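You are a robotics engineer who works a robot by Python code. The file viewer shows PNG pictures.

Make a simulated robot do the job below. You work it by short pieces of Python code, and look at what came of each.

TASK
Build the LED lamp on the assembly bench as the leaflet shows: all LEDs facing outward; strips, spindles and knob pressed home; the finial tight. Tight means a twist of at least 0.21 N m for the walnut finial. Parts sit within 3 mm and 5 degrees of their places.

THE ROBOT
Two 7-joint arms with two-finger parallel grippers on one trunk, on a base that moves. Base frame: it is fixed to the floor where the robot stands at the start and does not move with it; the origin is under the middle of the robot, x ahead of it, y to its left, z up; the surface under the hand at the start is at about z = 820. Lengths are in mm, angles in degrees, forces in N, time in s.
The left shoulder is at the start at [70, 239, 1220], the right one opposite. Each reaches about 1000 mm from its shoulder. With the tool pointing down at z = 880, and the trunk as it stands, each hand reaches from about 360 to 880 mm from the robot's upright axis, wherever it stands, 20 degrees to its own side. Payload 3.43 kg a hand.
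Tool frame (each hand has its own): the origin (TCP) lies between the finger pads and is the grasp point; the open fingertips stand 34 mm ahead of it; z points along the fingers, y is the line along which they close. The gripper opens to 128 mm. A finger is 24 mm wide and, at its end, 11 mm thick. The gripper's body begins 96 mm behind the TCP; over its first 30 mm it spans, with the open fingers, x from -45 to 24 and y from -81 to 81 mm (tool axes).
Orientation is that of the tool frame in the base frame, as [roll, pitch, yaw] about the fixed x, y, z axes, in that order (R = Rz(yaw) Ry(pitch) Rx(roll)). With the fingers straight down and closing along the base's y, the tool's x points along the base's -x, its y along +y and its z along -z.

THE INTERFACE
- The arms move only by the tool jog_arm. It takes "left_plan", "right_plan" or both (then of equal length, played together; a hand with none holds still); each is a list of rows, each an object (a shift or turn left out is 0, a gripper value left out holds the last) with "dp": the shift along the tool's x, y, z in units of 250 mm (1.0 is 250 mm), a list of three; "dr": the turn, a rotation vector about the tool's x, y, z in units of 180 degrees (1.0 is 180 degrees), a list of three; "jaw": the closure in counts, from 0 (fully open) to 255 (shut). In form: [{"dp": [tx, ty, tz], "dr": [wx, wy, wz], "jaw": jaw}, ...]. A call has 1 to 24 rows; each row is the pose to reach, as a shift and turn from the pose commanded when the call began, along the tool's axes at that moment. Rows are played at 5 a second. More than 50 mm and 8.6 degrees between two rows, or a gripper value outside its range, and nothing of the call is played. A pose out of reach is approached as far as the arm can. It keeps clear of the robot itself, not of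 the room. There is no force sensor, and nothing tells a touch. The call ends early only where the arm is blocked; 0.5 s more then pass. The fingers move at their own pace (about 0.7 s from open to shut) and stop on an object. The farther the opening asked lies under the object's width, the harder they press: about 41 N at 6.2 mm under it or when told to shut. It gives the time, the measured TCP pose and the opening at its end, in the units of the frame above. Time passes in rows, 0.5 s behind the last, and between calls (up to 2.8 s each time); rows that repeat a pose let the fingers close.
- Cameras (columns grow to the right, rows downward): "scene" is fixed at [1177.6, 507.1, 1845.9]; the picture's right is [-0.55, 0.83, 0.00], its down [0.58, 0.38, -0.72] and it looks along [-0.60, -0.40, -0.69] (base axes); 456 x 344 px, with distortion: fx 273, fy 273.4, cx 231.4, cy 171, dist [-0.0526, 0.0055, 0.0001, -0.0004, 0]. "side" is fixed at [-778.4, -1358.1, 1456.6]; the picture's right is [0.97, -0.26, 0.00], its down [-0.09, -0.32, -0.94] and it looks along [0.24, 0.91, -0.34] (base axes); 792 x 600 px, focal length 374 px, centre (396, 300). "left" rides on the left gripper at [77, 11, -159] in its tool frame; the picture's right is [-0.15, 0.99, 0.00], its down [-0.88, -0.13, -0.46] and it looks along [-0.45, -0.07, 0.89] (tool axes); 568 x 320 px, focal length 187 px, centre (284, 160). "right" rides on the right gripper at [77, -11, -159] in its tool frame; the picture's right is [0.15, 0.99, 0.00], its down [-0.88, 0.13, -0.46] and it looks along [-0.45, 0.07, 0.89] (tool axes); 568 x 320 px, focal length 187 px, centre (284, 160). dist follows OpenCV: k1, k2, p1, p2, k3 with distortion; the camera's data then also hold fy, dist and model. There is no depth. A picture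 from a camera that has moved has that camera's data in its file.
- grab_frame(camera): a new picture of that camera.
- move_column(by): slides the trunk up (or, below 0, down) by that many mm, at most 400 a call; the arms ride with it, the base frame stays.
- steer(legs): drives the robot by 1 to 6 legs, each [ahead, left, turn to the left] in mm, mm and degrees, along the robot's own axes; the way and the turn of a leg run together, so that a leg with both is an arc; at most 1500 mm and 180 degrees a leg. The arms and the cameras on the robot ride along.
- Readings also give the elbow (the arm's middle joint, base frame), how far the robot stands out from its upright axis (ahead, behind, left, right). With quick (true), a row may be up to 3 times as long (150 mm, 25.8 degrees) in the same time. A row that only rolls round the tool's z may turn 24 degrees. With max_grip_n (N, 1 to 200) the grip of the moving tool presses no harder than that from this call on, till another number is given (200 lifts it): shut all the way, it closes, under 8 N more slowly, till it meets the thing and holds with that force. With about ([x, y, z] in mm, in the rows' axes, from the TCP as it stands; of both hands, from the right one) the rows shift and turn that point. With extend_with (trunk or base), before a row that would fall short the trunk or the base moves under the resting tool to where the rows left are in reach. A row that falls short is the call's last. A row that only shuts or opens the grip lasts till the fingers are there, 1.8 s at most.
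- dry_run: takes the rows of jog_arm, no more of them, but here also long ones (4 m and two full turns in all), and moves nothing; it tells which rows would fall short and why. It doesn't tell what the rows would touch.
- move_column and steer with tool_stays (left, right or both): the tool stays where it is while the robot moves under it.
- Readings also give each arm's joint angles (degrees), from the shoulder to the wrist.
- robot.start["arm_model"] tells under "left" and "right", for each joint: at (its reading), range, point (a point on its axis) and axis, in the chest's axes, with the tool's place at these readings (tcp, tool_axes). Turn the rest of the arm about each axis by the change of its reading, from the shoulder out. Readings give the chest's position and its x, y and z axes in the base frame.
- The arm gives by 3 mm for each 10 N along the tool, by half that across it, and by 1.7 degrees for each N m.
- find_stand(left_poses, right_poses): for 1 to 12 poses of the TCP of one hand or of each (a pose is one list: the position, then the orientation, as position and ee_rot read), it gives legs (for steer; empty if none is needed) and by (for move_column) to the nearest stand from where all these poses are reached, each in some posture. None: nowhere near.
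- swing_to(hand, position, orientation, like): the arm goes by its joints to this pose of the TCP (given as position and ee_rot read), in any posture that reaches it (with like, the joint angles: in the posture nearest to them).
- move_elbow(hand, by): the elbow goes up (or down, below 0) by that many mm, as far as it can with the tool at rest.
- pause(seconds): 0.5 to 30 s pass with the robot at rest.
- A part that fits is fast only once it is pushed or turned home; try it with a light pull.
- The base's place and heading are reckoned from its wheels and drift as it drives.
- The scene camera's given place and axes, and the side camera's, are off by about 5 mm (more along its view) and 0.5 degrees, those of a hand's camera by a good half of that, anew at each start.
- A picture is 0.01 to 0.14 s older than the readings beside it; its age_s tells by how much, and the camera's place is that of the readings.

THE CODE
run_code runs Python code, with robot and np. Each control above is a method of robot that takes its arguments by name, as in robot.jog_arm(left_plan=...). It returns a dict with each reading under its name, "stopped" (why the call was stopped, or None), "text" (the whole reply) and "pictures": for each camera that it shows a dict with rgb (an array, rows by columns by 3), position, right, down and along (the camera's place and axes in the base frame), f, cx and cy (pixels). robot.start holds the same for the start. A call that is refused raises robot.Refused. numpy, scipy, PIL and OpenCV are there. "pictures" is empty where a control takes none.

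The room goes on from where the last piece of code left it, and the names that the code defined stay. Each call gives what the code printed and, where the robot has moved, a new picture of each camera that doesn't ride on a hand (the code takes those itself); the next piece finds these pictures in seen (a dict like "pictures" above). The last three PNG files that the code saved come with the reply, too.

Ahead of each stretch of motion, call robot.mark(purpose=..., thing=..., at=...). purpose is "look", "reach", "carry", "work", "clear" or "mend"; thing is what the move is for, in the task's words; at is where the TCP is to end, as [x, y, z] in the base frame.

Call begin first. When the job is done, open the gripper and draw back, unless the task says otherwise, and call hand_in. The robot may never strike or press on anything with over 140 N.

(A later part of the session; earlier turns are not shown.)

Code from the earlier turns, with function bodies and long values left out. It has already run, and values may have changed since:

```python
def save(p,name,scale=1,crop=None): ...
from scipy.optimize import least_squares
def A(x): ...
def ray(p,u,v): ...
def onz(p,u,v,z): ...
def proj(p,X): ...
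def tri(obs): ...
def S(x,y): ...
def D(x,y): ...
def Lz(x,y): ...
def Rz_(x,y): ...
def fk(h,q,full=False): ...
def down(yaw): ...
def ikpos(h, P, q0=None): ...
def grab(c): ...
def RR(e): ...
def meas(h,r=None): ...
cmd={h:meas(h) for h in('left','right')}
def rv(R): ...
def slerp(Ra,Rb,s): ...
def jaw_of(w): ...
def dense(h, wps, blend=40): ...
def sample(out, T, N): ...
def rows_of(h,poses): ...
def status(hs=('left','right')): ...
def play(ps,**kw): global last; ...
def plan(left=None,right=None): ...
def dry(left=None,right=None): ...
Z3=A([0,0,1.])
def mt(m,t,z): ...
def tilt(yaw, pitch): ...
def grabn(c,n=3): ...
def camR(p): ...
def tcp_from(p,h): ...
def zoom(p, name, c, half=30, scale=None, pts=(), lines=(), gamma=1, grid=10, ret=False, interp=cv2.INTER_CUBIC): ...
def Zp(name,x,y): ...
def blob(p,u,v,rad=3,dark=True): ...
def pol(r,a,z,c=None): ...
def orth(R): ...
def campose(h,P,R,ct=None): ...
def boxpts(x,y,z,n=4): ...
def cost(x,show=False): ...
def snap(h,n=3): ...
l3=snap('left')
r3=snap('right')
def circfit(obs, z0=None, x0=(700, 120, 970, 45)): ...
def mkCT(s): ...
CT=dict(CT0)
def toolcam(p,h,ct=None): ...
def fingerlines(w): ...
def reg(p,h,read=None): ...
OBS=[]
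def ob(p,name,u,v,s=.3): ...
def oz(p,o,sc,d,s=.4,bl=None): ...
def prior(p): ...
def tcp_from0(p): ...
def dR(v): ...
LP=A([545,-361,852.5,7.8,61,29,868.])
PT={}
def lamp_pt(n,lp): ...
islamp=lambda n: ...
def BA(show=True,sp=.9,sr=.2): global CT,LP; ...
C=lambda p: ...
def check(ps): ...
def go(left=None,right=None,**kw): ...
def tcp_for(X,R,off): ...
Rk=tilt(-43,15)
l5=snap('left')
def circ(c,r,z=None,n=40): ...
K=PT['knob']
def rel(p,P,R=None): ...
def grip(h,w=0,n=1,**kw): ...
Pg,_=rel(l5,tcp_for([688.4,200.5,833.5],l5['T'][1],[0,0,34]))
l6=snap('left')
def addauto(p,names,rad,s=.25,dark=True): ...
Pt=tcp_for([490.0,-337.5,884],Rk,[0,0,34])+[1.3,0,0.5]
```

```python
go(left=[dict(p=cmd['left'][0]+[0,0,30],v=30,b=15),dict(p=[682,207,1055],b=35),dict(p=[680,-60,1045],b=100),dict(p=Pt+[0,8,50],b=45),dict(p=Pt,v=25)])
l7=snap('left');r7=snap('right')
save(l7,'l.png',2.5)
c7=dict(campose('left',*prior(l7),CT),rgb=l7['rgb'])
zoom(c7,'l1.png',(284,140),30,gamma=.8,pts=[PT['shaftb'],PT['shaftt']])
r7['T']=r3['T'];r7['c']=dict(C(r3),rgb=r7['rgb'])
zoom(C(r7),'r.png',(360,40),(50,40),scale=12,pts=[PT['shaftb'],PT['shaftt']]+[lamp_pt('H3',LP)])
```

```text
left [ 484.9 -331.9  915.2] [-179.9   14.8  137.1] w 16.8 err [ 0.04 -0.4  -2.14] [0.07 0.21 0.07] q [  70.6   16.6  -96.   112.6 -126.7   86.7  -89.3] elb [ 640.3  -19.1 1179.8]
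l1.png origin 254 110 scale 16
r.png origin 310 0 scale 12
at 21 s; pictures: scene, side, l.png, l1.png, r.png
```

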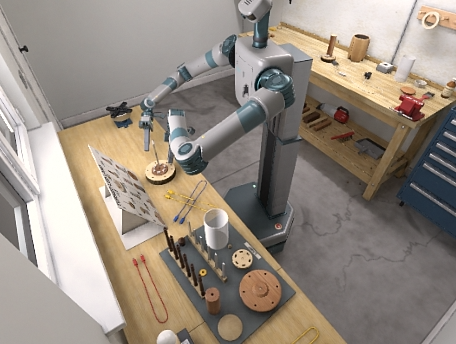

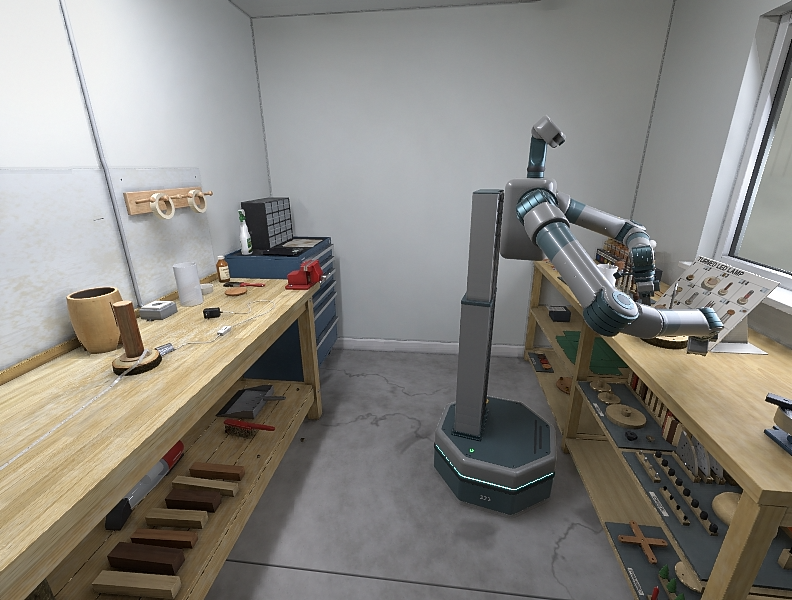

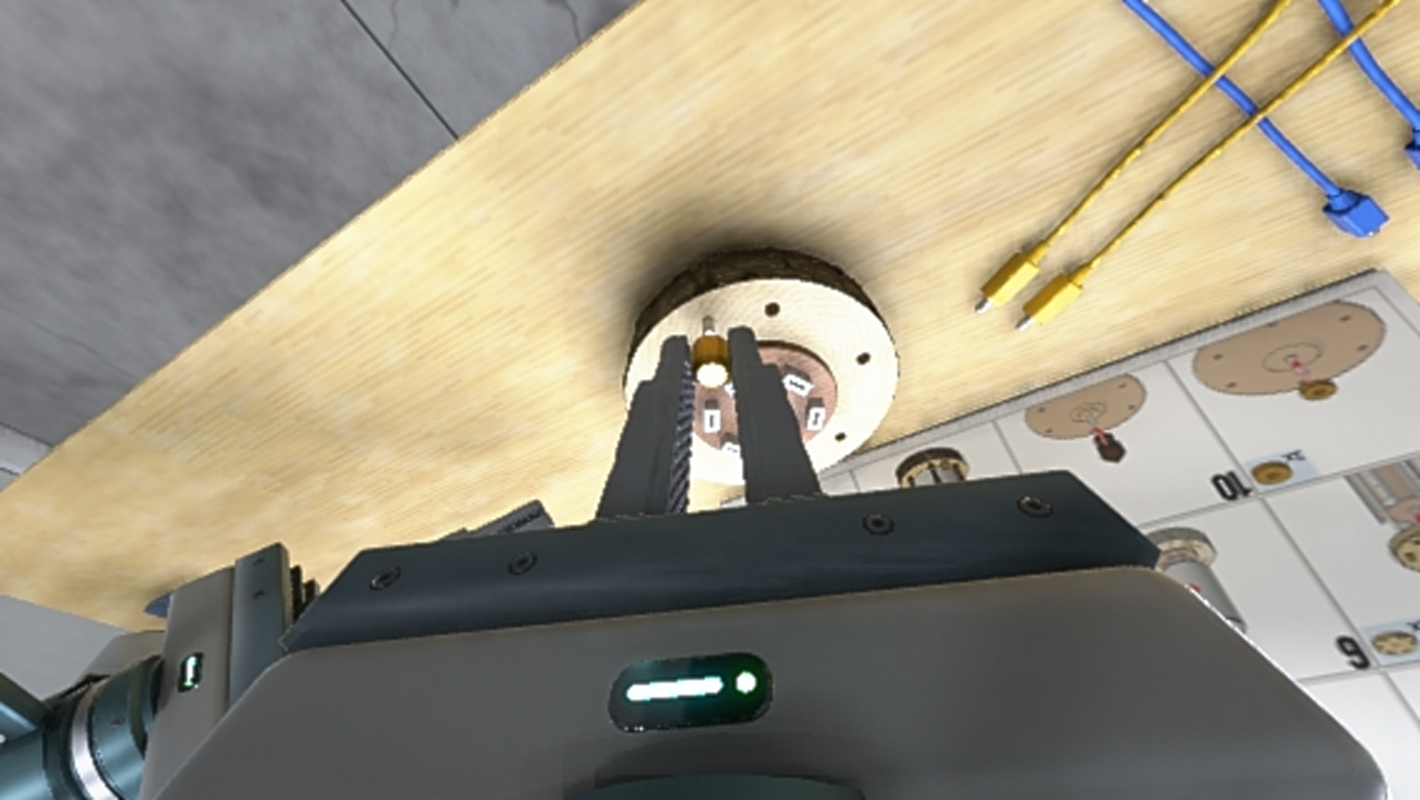

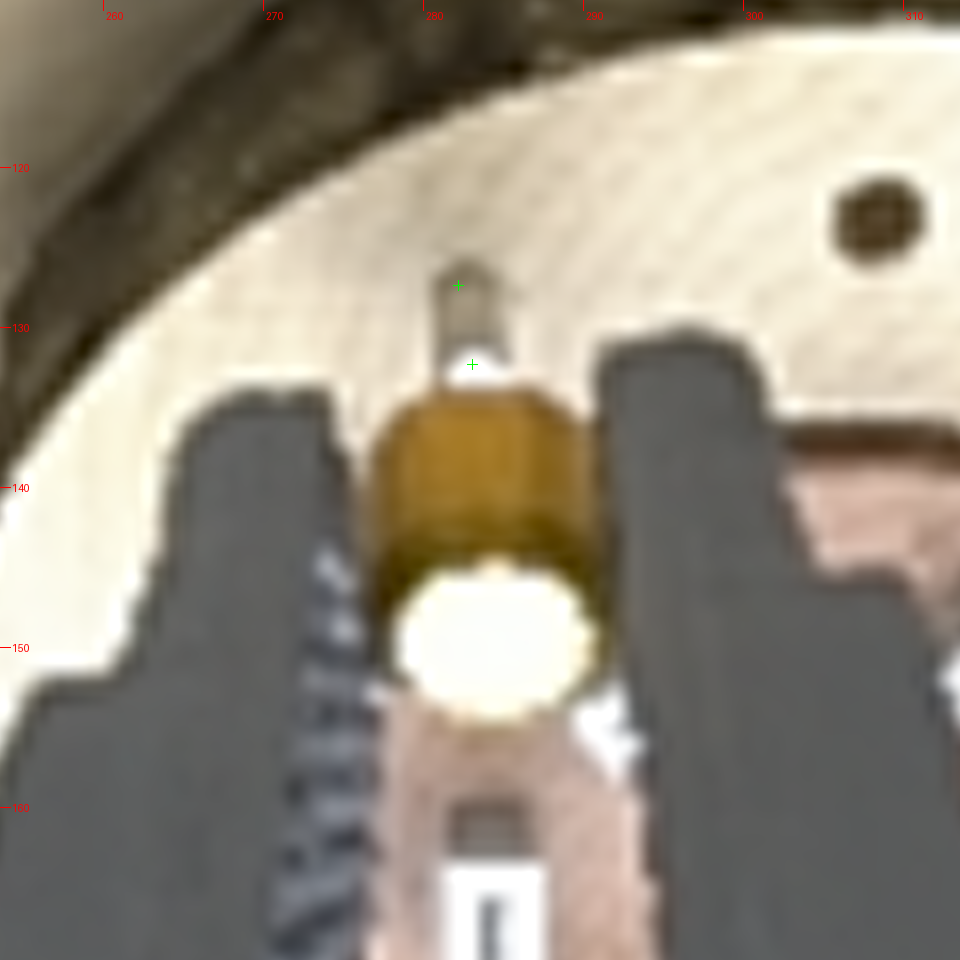

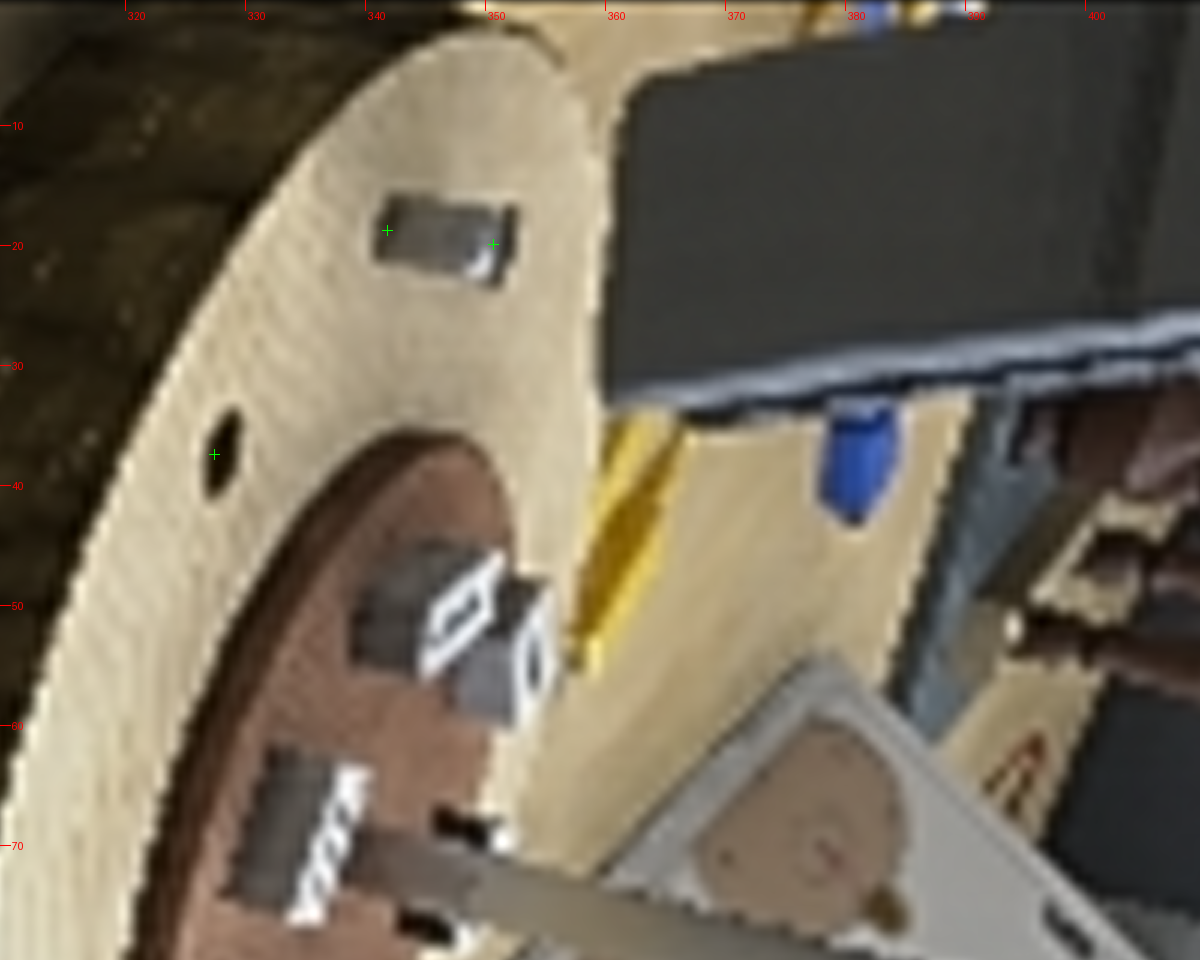

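```python
del r7['T']
addauto(l7,['H0','H1','H2'],4.5,.15);addauto(r7,['H3','H4','H5'],4,.2)
oz(l7,(254,110),16,dict(shaftb=(466,290),shaftt=(475,373)),.4)
oz(r7,(310,0),12,dict(shaftb=(392,229),shaftt=(500,246),S2=(463,613),S3=(330,846),S1=(535,666)),.4)
oz(l7,(0,0),2.5,dict(S4=(712,420),S1=(797,383),S0=(816,417)),.5)
oz(l6,(254,110),16,dict(knob=(494,642)),.3)
oz(l7,(0,0),2.5,dict(leafBL=(1379,268)),1.)
BA('short')
P6,R6=l6['T'];kt=R6.T@(PT['knob']-P6);print('knob top in tool',kt)
P7,R7=l7['T'];print('knob top',P7+R7@kt,'shaft',PT['shaftb'],PT['shaftt'],'axis tilt',np.degrees(R7@R6.T@Z3))
W=lambda p,X:A(X)@p['T'][1].T+p['T'][0]
fl=[W(l7,[(12,-19.4,-30),(12,-19.4,34),(-12,-19.4,34),(-12,-19.4,-30)]),W(l7,[(12,-8.4,-30),(12,-8.4,34),(-12,-8.4,34),(-12,-8.4,-30)])]
zoom(C(r7),'r.png',(360,30),(40,30),scale=15,pts=[PT['shaftb'],PT['shaftt']],lines=fl)
zoom(C(l7),'l1.png',(300,150),45,pts=[PT['shaftb'],PT['shaftt'],P7+R7@kt]+[lamp_pt(a+str(k),LP) for a in'HS' for k in range(6)],lines=[circ(P7+R7@kt,9,(P7+R7@kt)[2]-17)])
```

```text
H0 [0.3 0.3] H1 [0.2 0.6] H2 [0.6 0.8] 
H3 [-0.   0.9] H4 [-0.1  0.7] H5 [0.1 0.4] 
cost 123.47747043505095 233
he [ 0.76 -0.81 -0.02 -0.25  0.34 -0.05  0.36  1.92  3.24 -0.18  0.1   0.24] 
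 sd [0.53 0.51 0.6  0.14 0.13 0.1  0.74 0.63 1.12 0.16 0.16 0.15]
lamp [ 548.63 -361.77  853.      8.02   60.72   29.07  867.63] [0.67 0.51 0.71 0.11 0.12 0.18 0.74]
0 left [-0.25  0.1   1.31 -0.02  0.14  0.02] rms 0.24 []
1 right [ 0.    0.08 -0.74 -0.12 -0.04  0.03] rms 0.21 []
2 left [ 0.61 -0.43  0.18 -0.11 -0.22 -0.03] rms 0.15 []
3 left [ 0.51  0.07 -0.23 -0.03  0.01 -0.06] rms 0.26 []
4 right [ 0.72 -0.18  0.09  0.09 -0.13 -0.26] rms 0.27 []
5 left [-0.29  0.34  0.02 -0.01  0.06  0.1 ] rms 0.1 []
6 left [-0.48 -0.39 -0.81  0.1  -0.11  0.04] rms 0.16 []
7 left [-0.54  0.25  0.17 -0.05  0.03  0.05] rms 3.54 [('S4', [9.0, 12.0])]
8 right [-0.29  0.17  0.01 -0.07  0.03  0.03] rms 0.18 []
knob top in tool [-2.25  0.32 20.18]
knob top [ 489.8  -336.28  897.82] shaft [ 490.49 -337.97  853.42] [ 490.74 -337.7   864.75] axis tilt [ 0.19  0.29 57.29]
r.png origin 320 0 scale 15
l1.png origin 255 105 scale 11
at 21 s; pictures: r.png, l1.png
```

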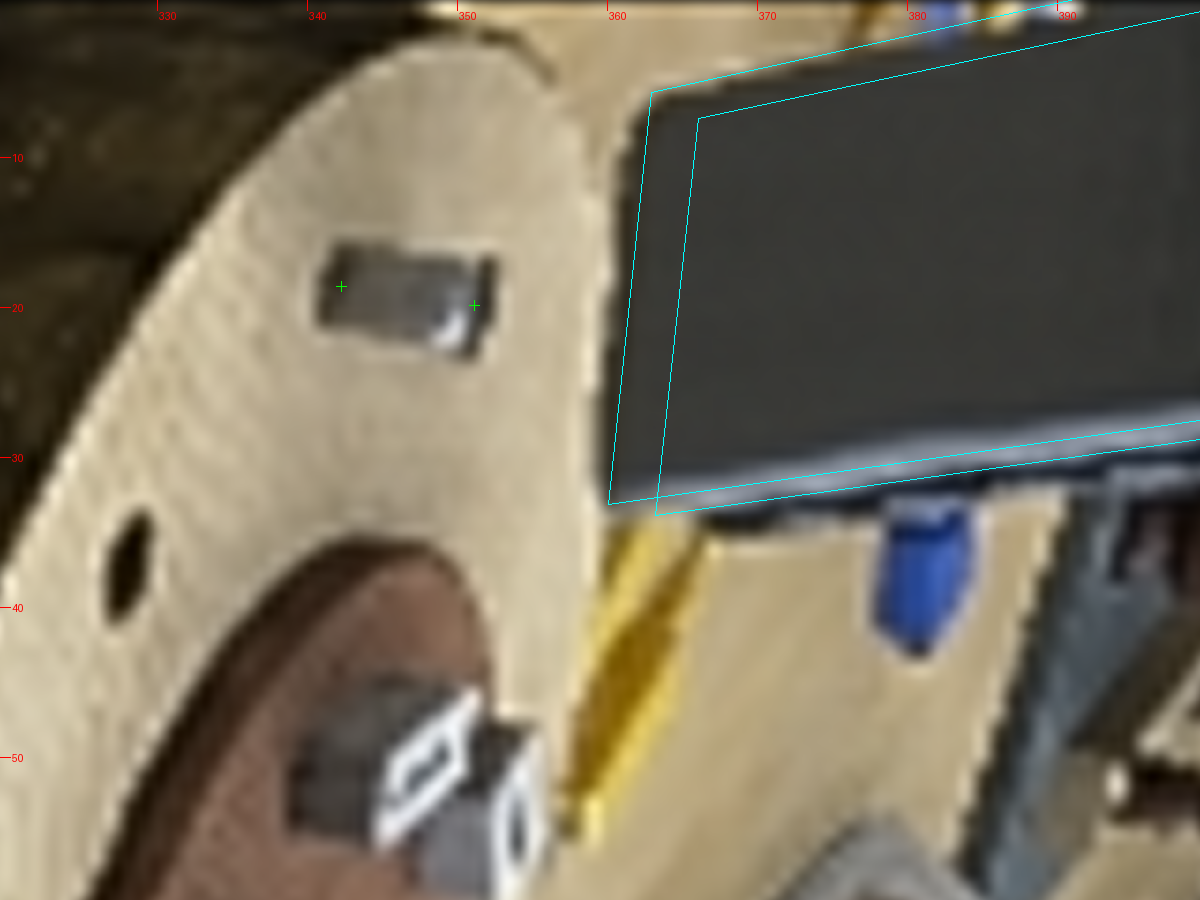

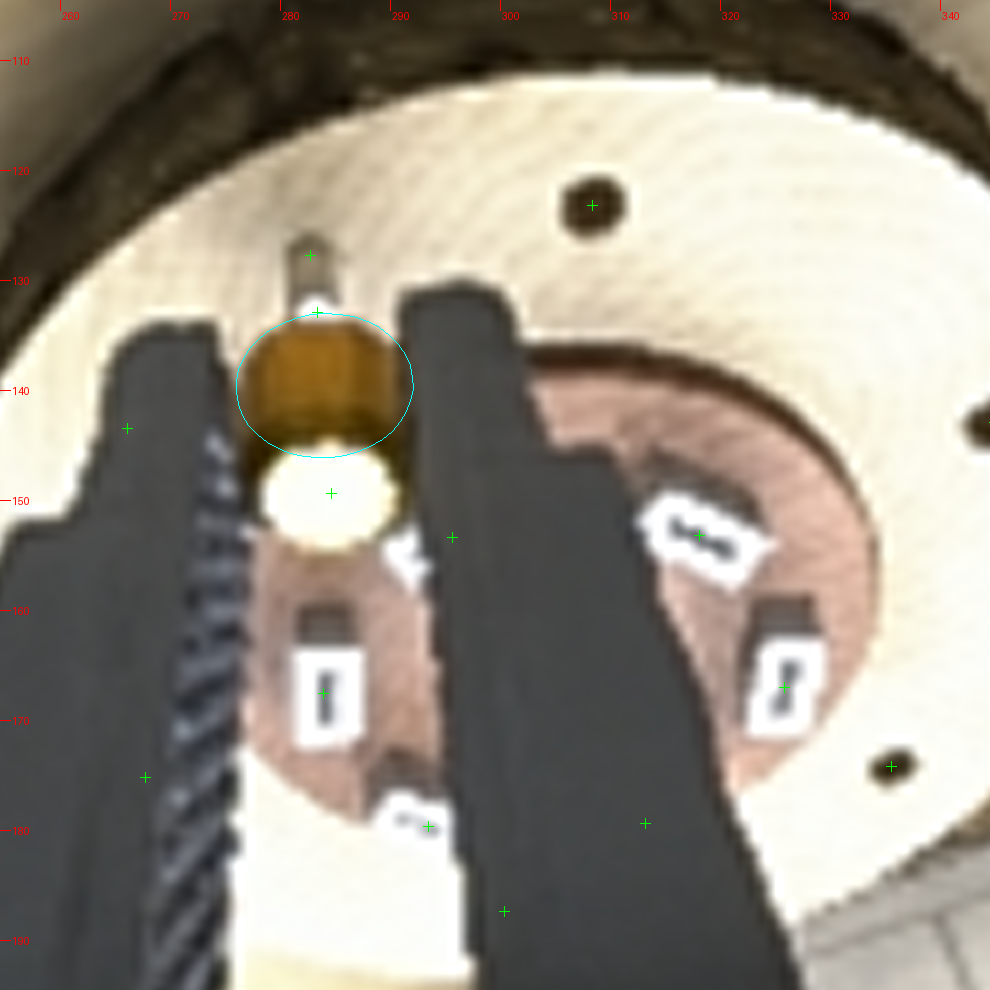

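```python
OBS[:]=[(o[0],'S3')+o[2:] if (o[0]==l7['id'] and o[1]=='S4') else o for o in OBS]
BA('short')
P6,R6=l6['T'];kt=R6.T@(PT['knob']-P6);print('knob top in tool',kt)
P7,R7=l7['T'];Kt=P7+R7@kt;print('knob top',Kt,onz(C(l7),284.4,149.6,Kt[2]),'shaft',PT['shaftb'],PT['shaftt'])
# finger seen by the right camera: points on the outer face plane y=-19.4
def onplane(p,u,v,X0,n):
    o,d=ray(p,u,v);return o+d*((A(X0)-o)@n)/(d@n)
for xy in [(655,96),(850,43),(1000,8),(620,497),(900,452),(1190,408),(618,200),(600,450)]:
    X=onplane(C(r7),320+(xy[0]+.5)/15-.5,(xy[1]+.5)/15-.5,W(l7,(0,-19.4,0)),R7[:,1]);print(xy,R7.T@(X-P7))
```

```text
cost 47.02102345393729 233
he [ 0.67 -0.91 -0.09 -0.22  0.36 -0.03  0.27  1.84  3.38 -0.17  0.12  0.24] 
 sd [0.53 0.51 0.6  0.14 0.13 0.1  0.73 0.63 1.12 0.16 0.16 0.15]
lamp [ 548.69 -361.69  852.93    8.05   60.71   29.03  867.67] [0.67 0.51 0.7  0.11 0.12 0.17 0.73]
0 left [-0.22  0.09  1.31 -0.04  0.13  0.03] rms 0.24 []
1 right [-0.01  0.09 -0.76 -0.11 -0.04  0.03] rms 0.21 []
2 left [ 0.58 -0.45  0.21 -0.13 -0.21 -0.03] rms 0.15 []
3 left [ 0.56  0.02 -0.28 -0.05  0.01 -0.05] rms 0.26 []
4 right [ 0.74 -0.2   0.08  0.08 -0.14 -0.25] rms 0.26 []
5 left [-0.28  0.35  0.06 -0.01  0.06  0.1 ] rms 0.1 []
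6 left [-0.47 -0.35 -0.76  0.1  -0.12  0.04] rms 0.16 []
7 left [-0.61  0.27  0.15  0.03  0.03  0.01] rms 0.24 []
8 right [-0.3   0.17 -0.01 -0.07  0.03  0.04] rms 0.17 []
knob top in tool [-2.23  0.31 20.1 ]
knob top [ 489.68 -336.22  897.87] [ 489.61 -336.64  897.87] shaft [ 490.53 -337.91  853.35] [ 490.76 -337.66  864.69]
(655, 96) [ 11.64 -19.4   33.77]
(850, 43) [ 12.19 -19.4   21.17]
(1000, 8) [ 12.29 -19.4   12.05]
(620, 497) [-11.74 -19.4   33.24]
(900, 452) [-11.44 -19.4   14.28]
(1190, 408) [-11.32 -19.4   -3.41]
(618, 200) [  6.13 -19.4   35.6 ]
(600, 450) [ -8.64 -19.4   35.05]
at 21 s; pictures: none, as the robot has not moved
```

```python
p0=cmd['left'][0]+[1.2,-1.25,0]
robot.mark(purpose='work',thing='brass knob',at=list(p0-[0,0,30]))
go(left=[dict(p=p0-[0,0,8],v=8,b=2),dict(p=p0-[0,0,21],v=5)])
def rsnap():
    p=snap('right');addauto(p,['H3','H4','H5'],4,.2);return p
def pnp(p,sp=1.5,sr=.3):
    # quick pose of one picture against the fixed model
    O=[o for o in OBS if o[0]==p['id'] and (islamp(o[1]) or o[1] in PT)];P,R=prior(p)
    Y=[lamp_pt(o[1],LP) if islamp(o[1]) else PT[o[1]] for o in O];uv=A([o[2:4] for o in O]);s=A([[o[4]] for o in O])
    f=lambda x:np.r_[((proj(campose(p['h'],P+x[:3],dR(x[3:])@R,CT),Y)-uv)/s).ravel(),x[:3]/sp,x[3:]/sr]
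    o=least_squares(f,np.zeros(6),loss='soft_l1',f_scale=2);p['T']=(P+o.x[:3],dR(o.x[3:])@R);p['c']=dict(campose(p['h'],*p['T'],CT),rgb=p['rgb'])
    print('pnp',p['h'],o.x,'res',(o.fun[:-6].reshape(-1,2)*s).round(1).tolist())
l8=snap('left');addauto(l8,['H0','H1','H2'],4.5,.15);pnp(l8);r8=rsnap();pnp(r8)
print('knob top',W(l8,kt),'moved',l8['T'][0]-l7['T'][0])
zoom(C(r8),'r.png',(360,30),(40,30),scale=15,pts=[PT['shaftb'],PT['shaftt']])
zoom(C(l8),'l1.png',(284,140),30,pts=[PT['shaftb'],W(l8,kt)])
```

```text
left [ 484.8 -332.   902.5] [-179.9   15.   137.2] w 16.8 err [-1.26  0.75  6.16] [-0.07  0.07  0.17] q [  69.4   16.7  -97.   111.3 -128.4   85.4  -89.7] elb [ 641.3  -18.7 1168.9]
H0 [-0.8 -0.9] H1 [-0.9 -0.9] H2 [-0.7 -0.7] 
pnp left [ 0.37  0.27  1.33 -0.01 -0.21  0.07] res [[0.0, 0.0], [0.0, 0.0], [-0.0, -0.0]]
H3 [0.1 0.1] H4 [0.1 0. ] H5 [-0.  0.] 
pnp right [-0.26 -0.19 -0.04  0.   -0.05  0.04] res [[0.0, -0.0], [-0.1, 0.0], [0.0, 0.0]]
knob top [ 491.49 -336.69  882.76] moved [  1.69  -0.43 -15.16]
r.png origin 320 0 scale 15
l1.png origin 254 110 scale 16
at 22 s; pictures: scene, side, r.png, l1.png
```

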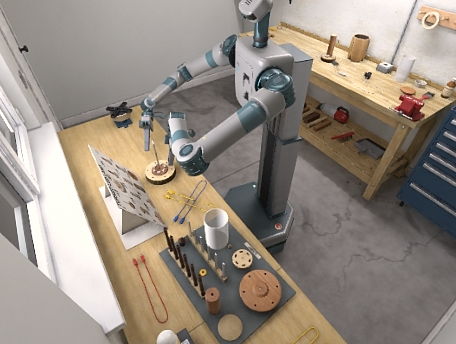

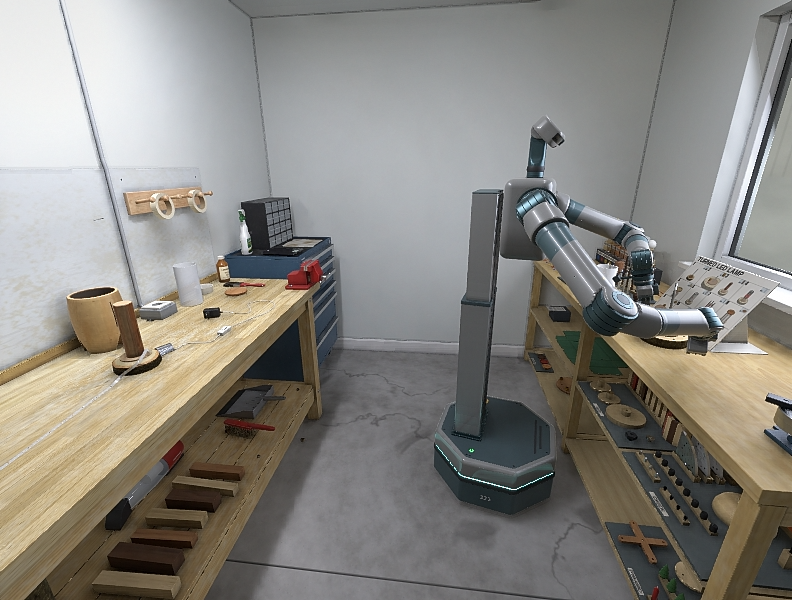

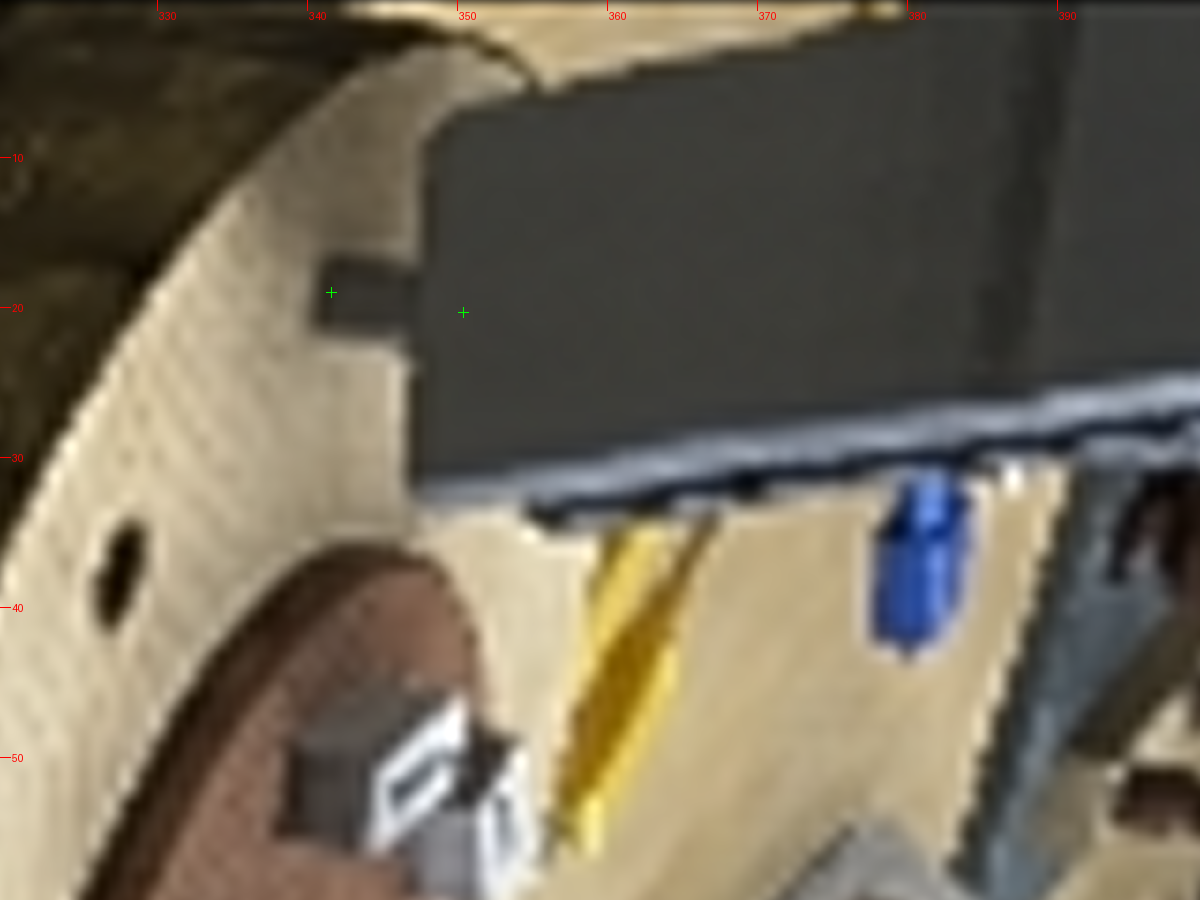

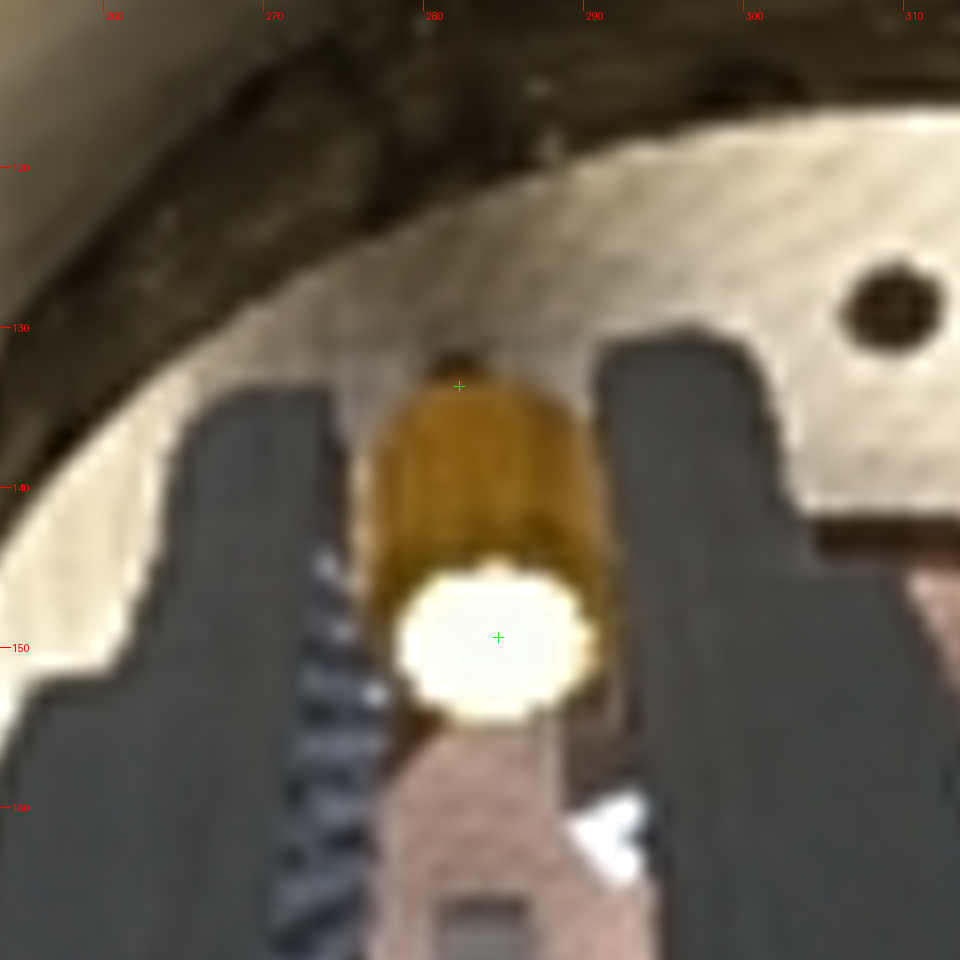

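```python
p0=cmd['left'][0]+[-.65,-.7,0]
robot.mark(purpose='mend',thing='brass knob',at=list(p0))
play({'left':[(p0+[0,0,dz],cmd['left'][1],255) for dz in(4,7,7,5,3,1)]})
l9=snap('left');addauto(l9,['H0','H1','H2'],4.5,.15);pnp(l9);r9=rsnap();pnp(r9)
print('knob top',W(l9,kt),'moved',l9['T'][0]-l8['T'][0])
zoom(C(r9),'r.png',(360,30),(40,30),scale=15,pts=[PT['shaftb'],PT['shaftt']])
zoom(C(l9),'l1.png',(284,140),30,pts=[PT['shaftb'],PT['shaftt'],W(l9,kt)])
```

```text
left [ 485.  -334.2  895.7] [179.9  14.7 137.1] w 16.8 err [-0.41 -0.75 -1.64] [0.28 0.15 0.13] q [  69.1   16.3  -97.3  110.7 -128.5   85.2  -89.7] elb [ 638.4  -20.8 1166.9]
H0 [-0.6  0.6] H1 [-0.6  0.8] H2 [-0.5  1. ] 
pnp left [-0.34  1.16 -0.23  0.03 -0.08  0.07] res [[0.0, -0.0], [-0.0, 0.0], [-0.0, -0.0]]
H3 [-0.   0.1] H4 [-0.1  0.3] H5 [-0.1 -0. ] 
pnp right [-0.18  0.36 -0.13 -0.02 -0.08 -0.08] res [[-0.0, 0.0], [0.0, -0.1], [0.0, 0.1]]
knob top [ 490.54 -337.63  877.16] moved [-0.87 -1.02 -5.56]
r.png origin 320 0 scale 15
l1.png origin 254 110 scale 16
at 24 s; pictures: scene, side, r.png, l1.png
```

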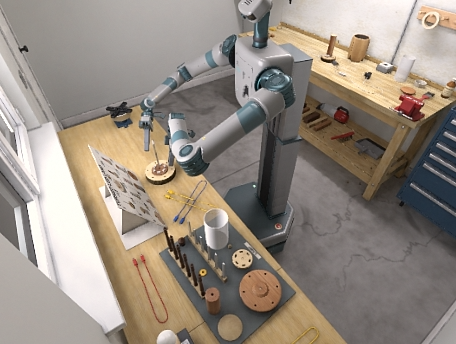

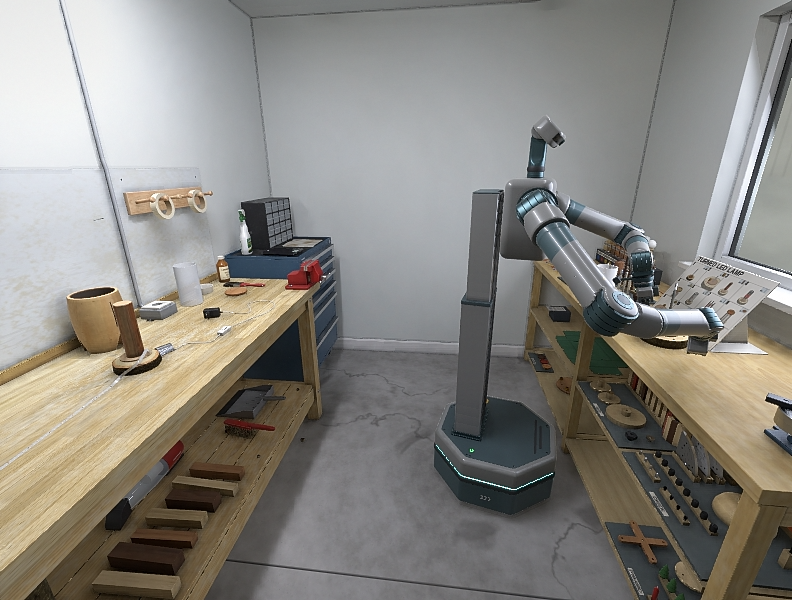

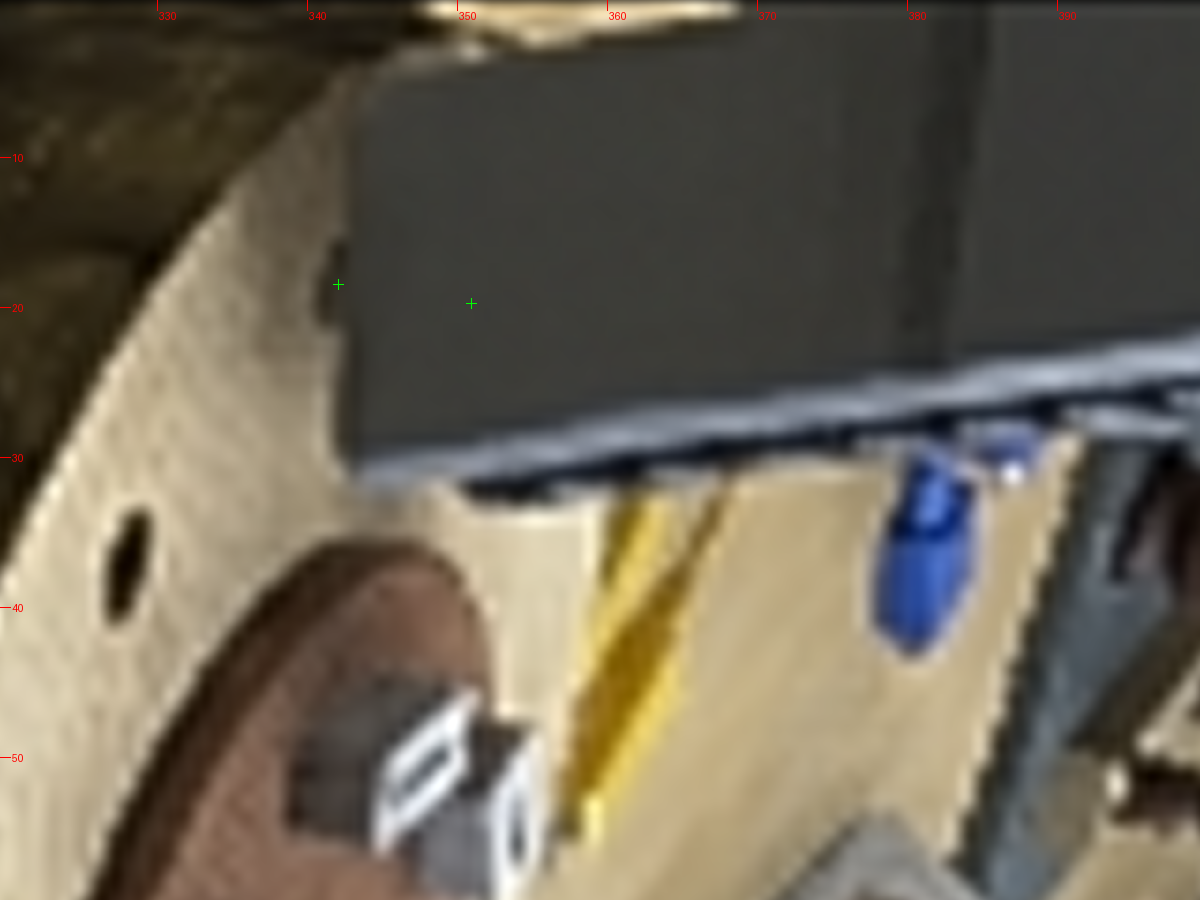

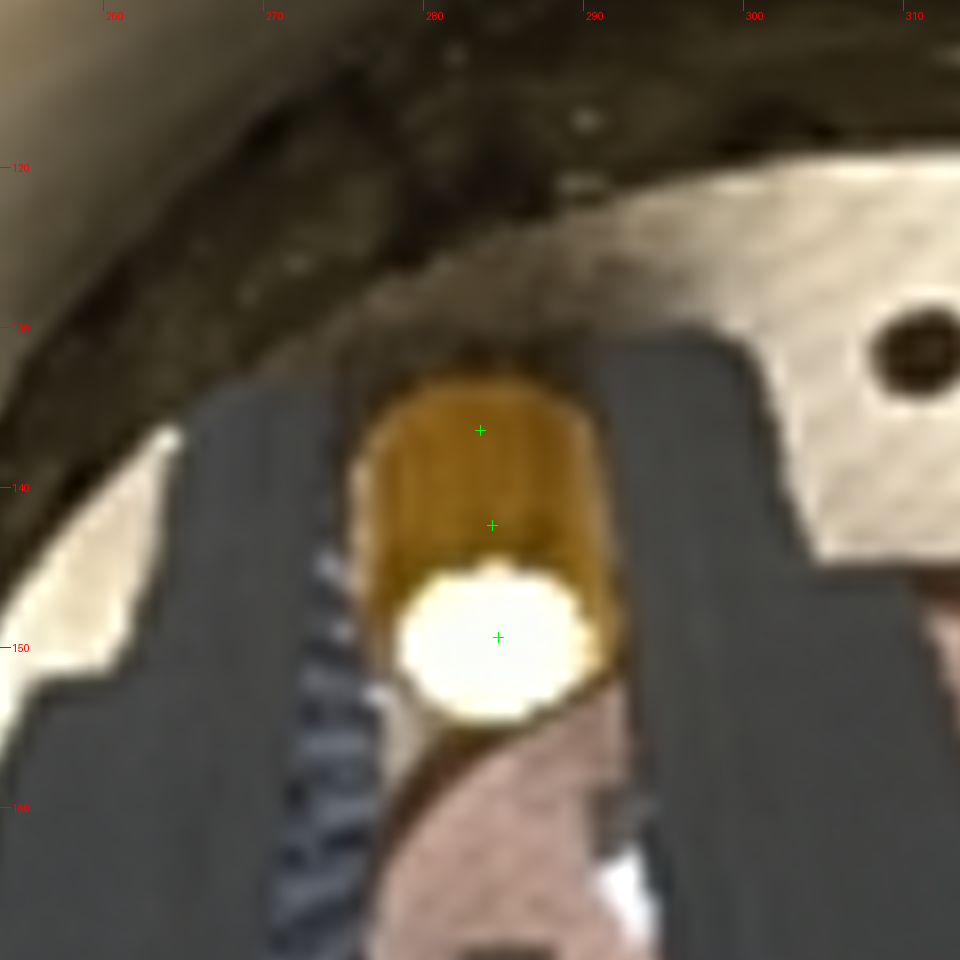

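```python
p0=cmd['left'][0]
robot.mark(purpose='work',thing='brass knob',at=list(p0-[0,0,7]))
play({'left':[(p0+[0,0,-dz],cmd['left'][1],255) for dz in(3,6,9,12,14)]})
l10=snap('left');addauto(l10,['H0','H1','H2'],4.5,.15);pnp(l10);r10=rsnap();pnp(r10)
print('knob top',W(l10,kt),'moved',l10['T'][0]-l9['T'][0])
zoom(C(r10),'r.png',(360,30),(40,30),scale=15,pts=[PT['shaftb'],PT['shaftt']],gamma=.7)
zoom(C(l10),'l1.png',(284,140),30,pts=[PT['shaftb'],PT['shaftt'],W(l10,kt)],gamma=.7)
```

```text
left [ 483.4 -334.2  890.4] [-179.9   15.2  137.1] w 16.8 err [-2.01 -0.75  7.06] [-0.21 -0.08  0.07] q [  68.6   16.3  -97.6  110.2 -129.3   84.5  -89.9] elb [ 635.8  -19.8 1165.5]
H0 [-0.9 -0.9] H1 [-1.2 -0.7] H2 [-1.1 -0.5] 
pnp left [ 0.31  0.9   1.46  0.   -0.18 -0.08] res [[-0.0, 0.0], [0.0, -0.0], [-0.0, -0.0]]
H3 [-0.1  0.3] H4 [ 0. -0.] H5 [-0.1  0.1] 
pnp right [-0.39 -0.34  0.24  0.05  0.    0.09] res [[0.0, -0.0], [-0.1, 0.1], [0.0, -0.0]]
knob top [ 490.76 -337.55  871.32] moved [ 0.14  0.18 -5.89]
r.png origin 320 0 scale 15
l1.png origin 254 110 scale 16
at 25 s; pictures: scene, side, r.png, l1.png
```

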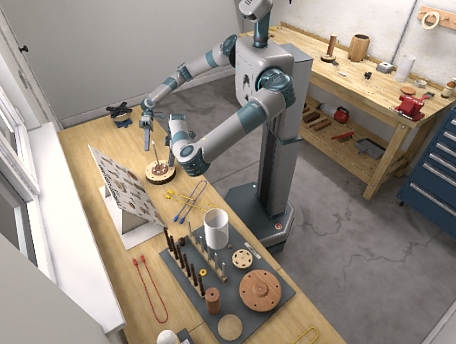

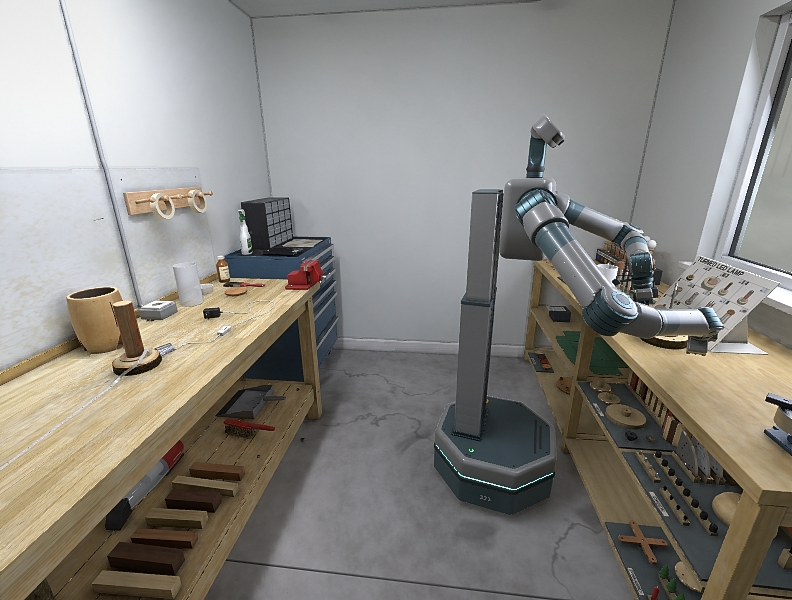

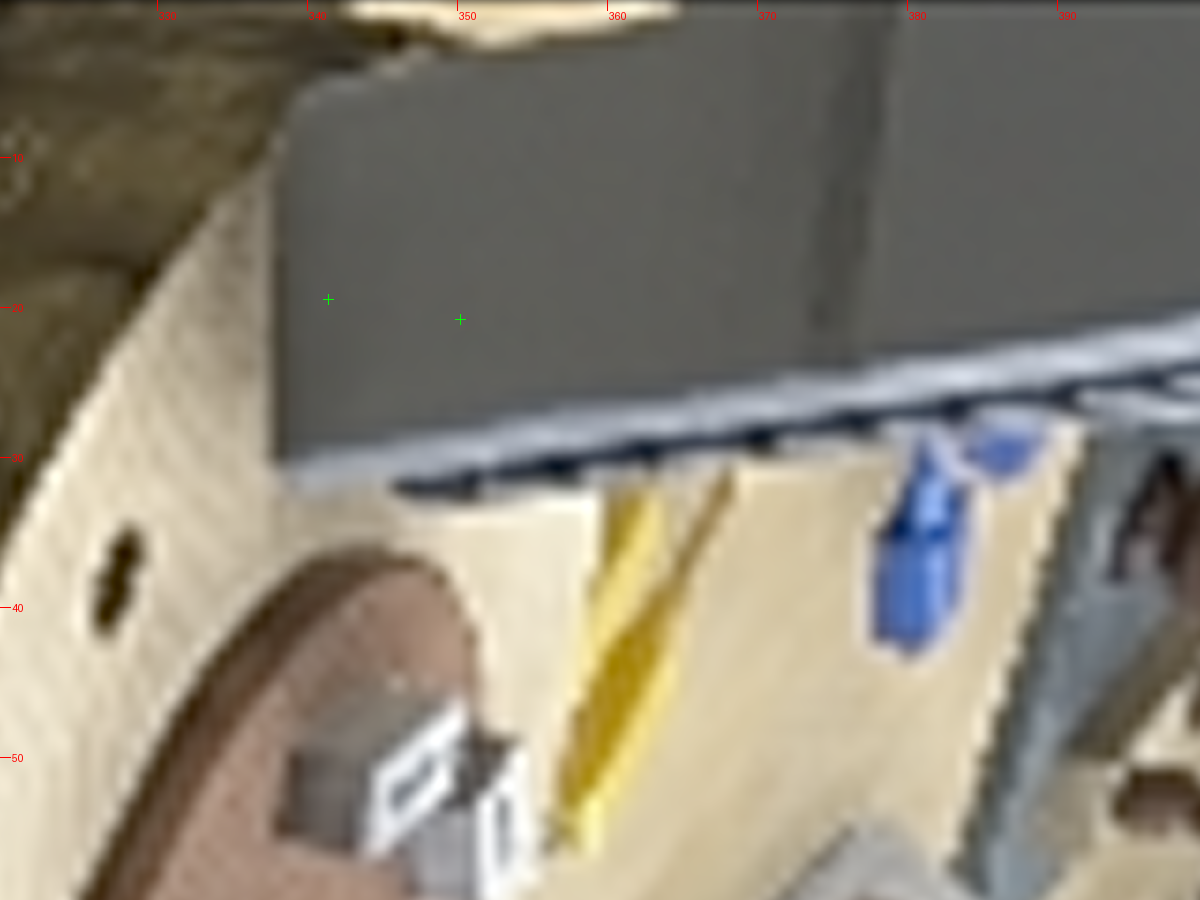

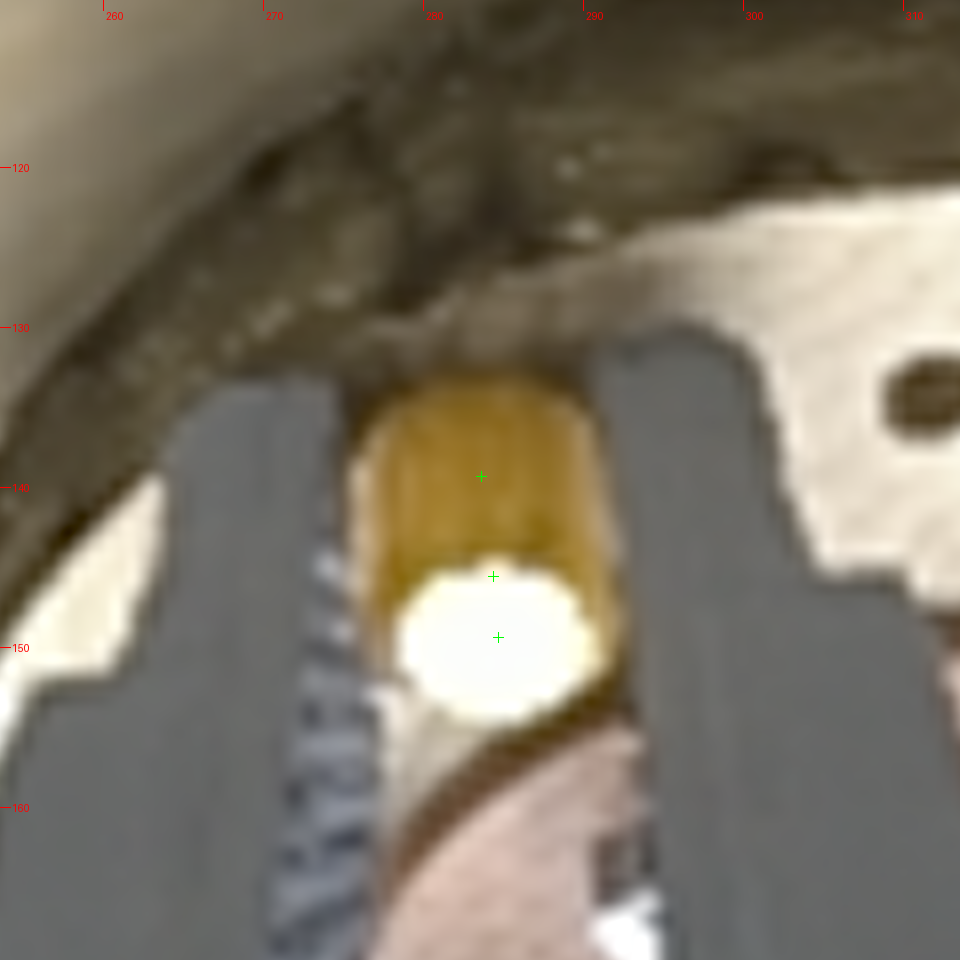

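```python
p0=cmd['left'][0]
play({'left':[(p0+[0,0,dz],cmd['left'][1],255) for dz in(5,9,11)]})
l11=snap('left');addauto(l11,['H0','H1','H2'],4.5,.15);pnp(l11);r11=rsnap();pnp(r11)
print('knob top',W(l11,kt),'moved',l11['T'][0]-l10['T'][0])
zoom(C(r11),'r.png',(340,60),(60,60),scale=8,gamma=.7)
```

```text
left [ 483.2 -334.   891. ] [-179.9   14.7  137.1] w 16.8 err [-2.21 -0.55 -3.34] [0.13 0.29 0.07] q [  68.9   16.4  -97.5  110.5 -128.8   84.6  -89.8] elb [ 638.4  -21.6 1164.3]
H0 [-0.   0.8] H1 [-0.  1.] H2 [-0.3  1.4] 
pnp left [-0.44  1.1  -1.14 -0.04 -0.1  -0.2 ] res [[0.0, 0.0], [-0.1, 0.0], [0.1, -0.1]]
H3 [0.5 1.1] H4 [0.5 0.9] H5 [0.5 0.5] 
pnp right [-1.17  0.29 -0.57 -0.03  0.05 -0.06] res [[0.0, -0.0], [0.0, -0.1], [-0.0, 0.1]]
knob top [ 490.05 -337.19  872.65] moved [-0.6   0.32  1.37]
r.png origin 280 0 scale 8
at 26 s; pictures: scene, side, r.png
```

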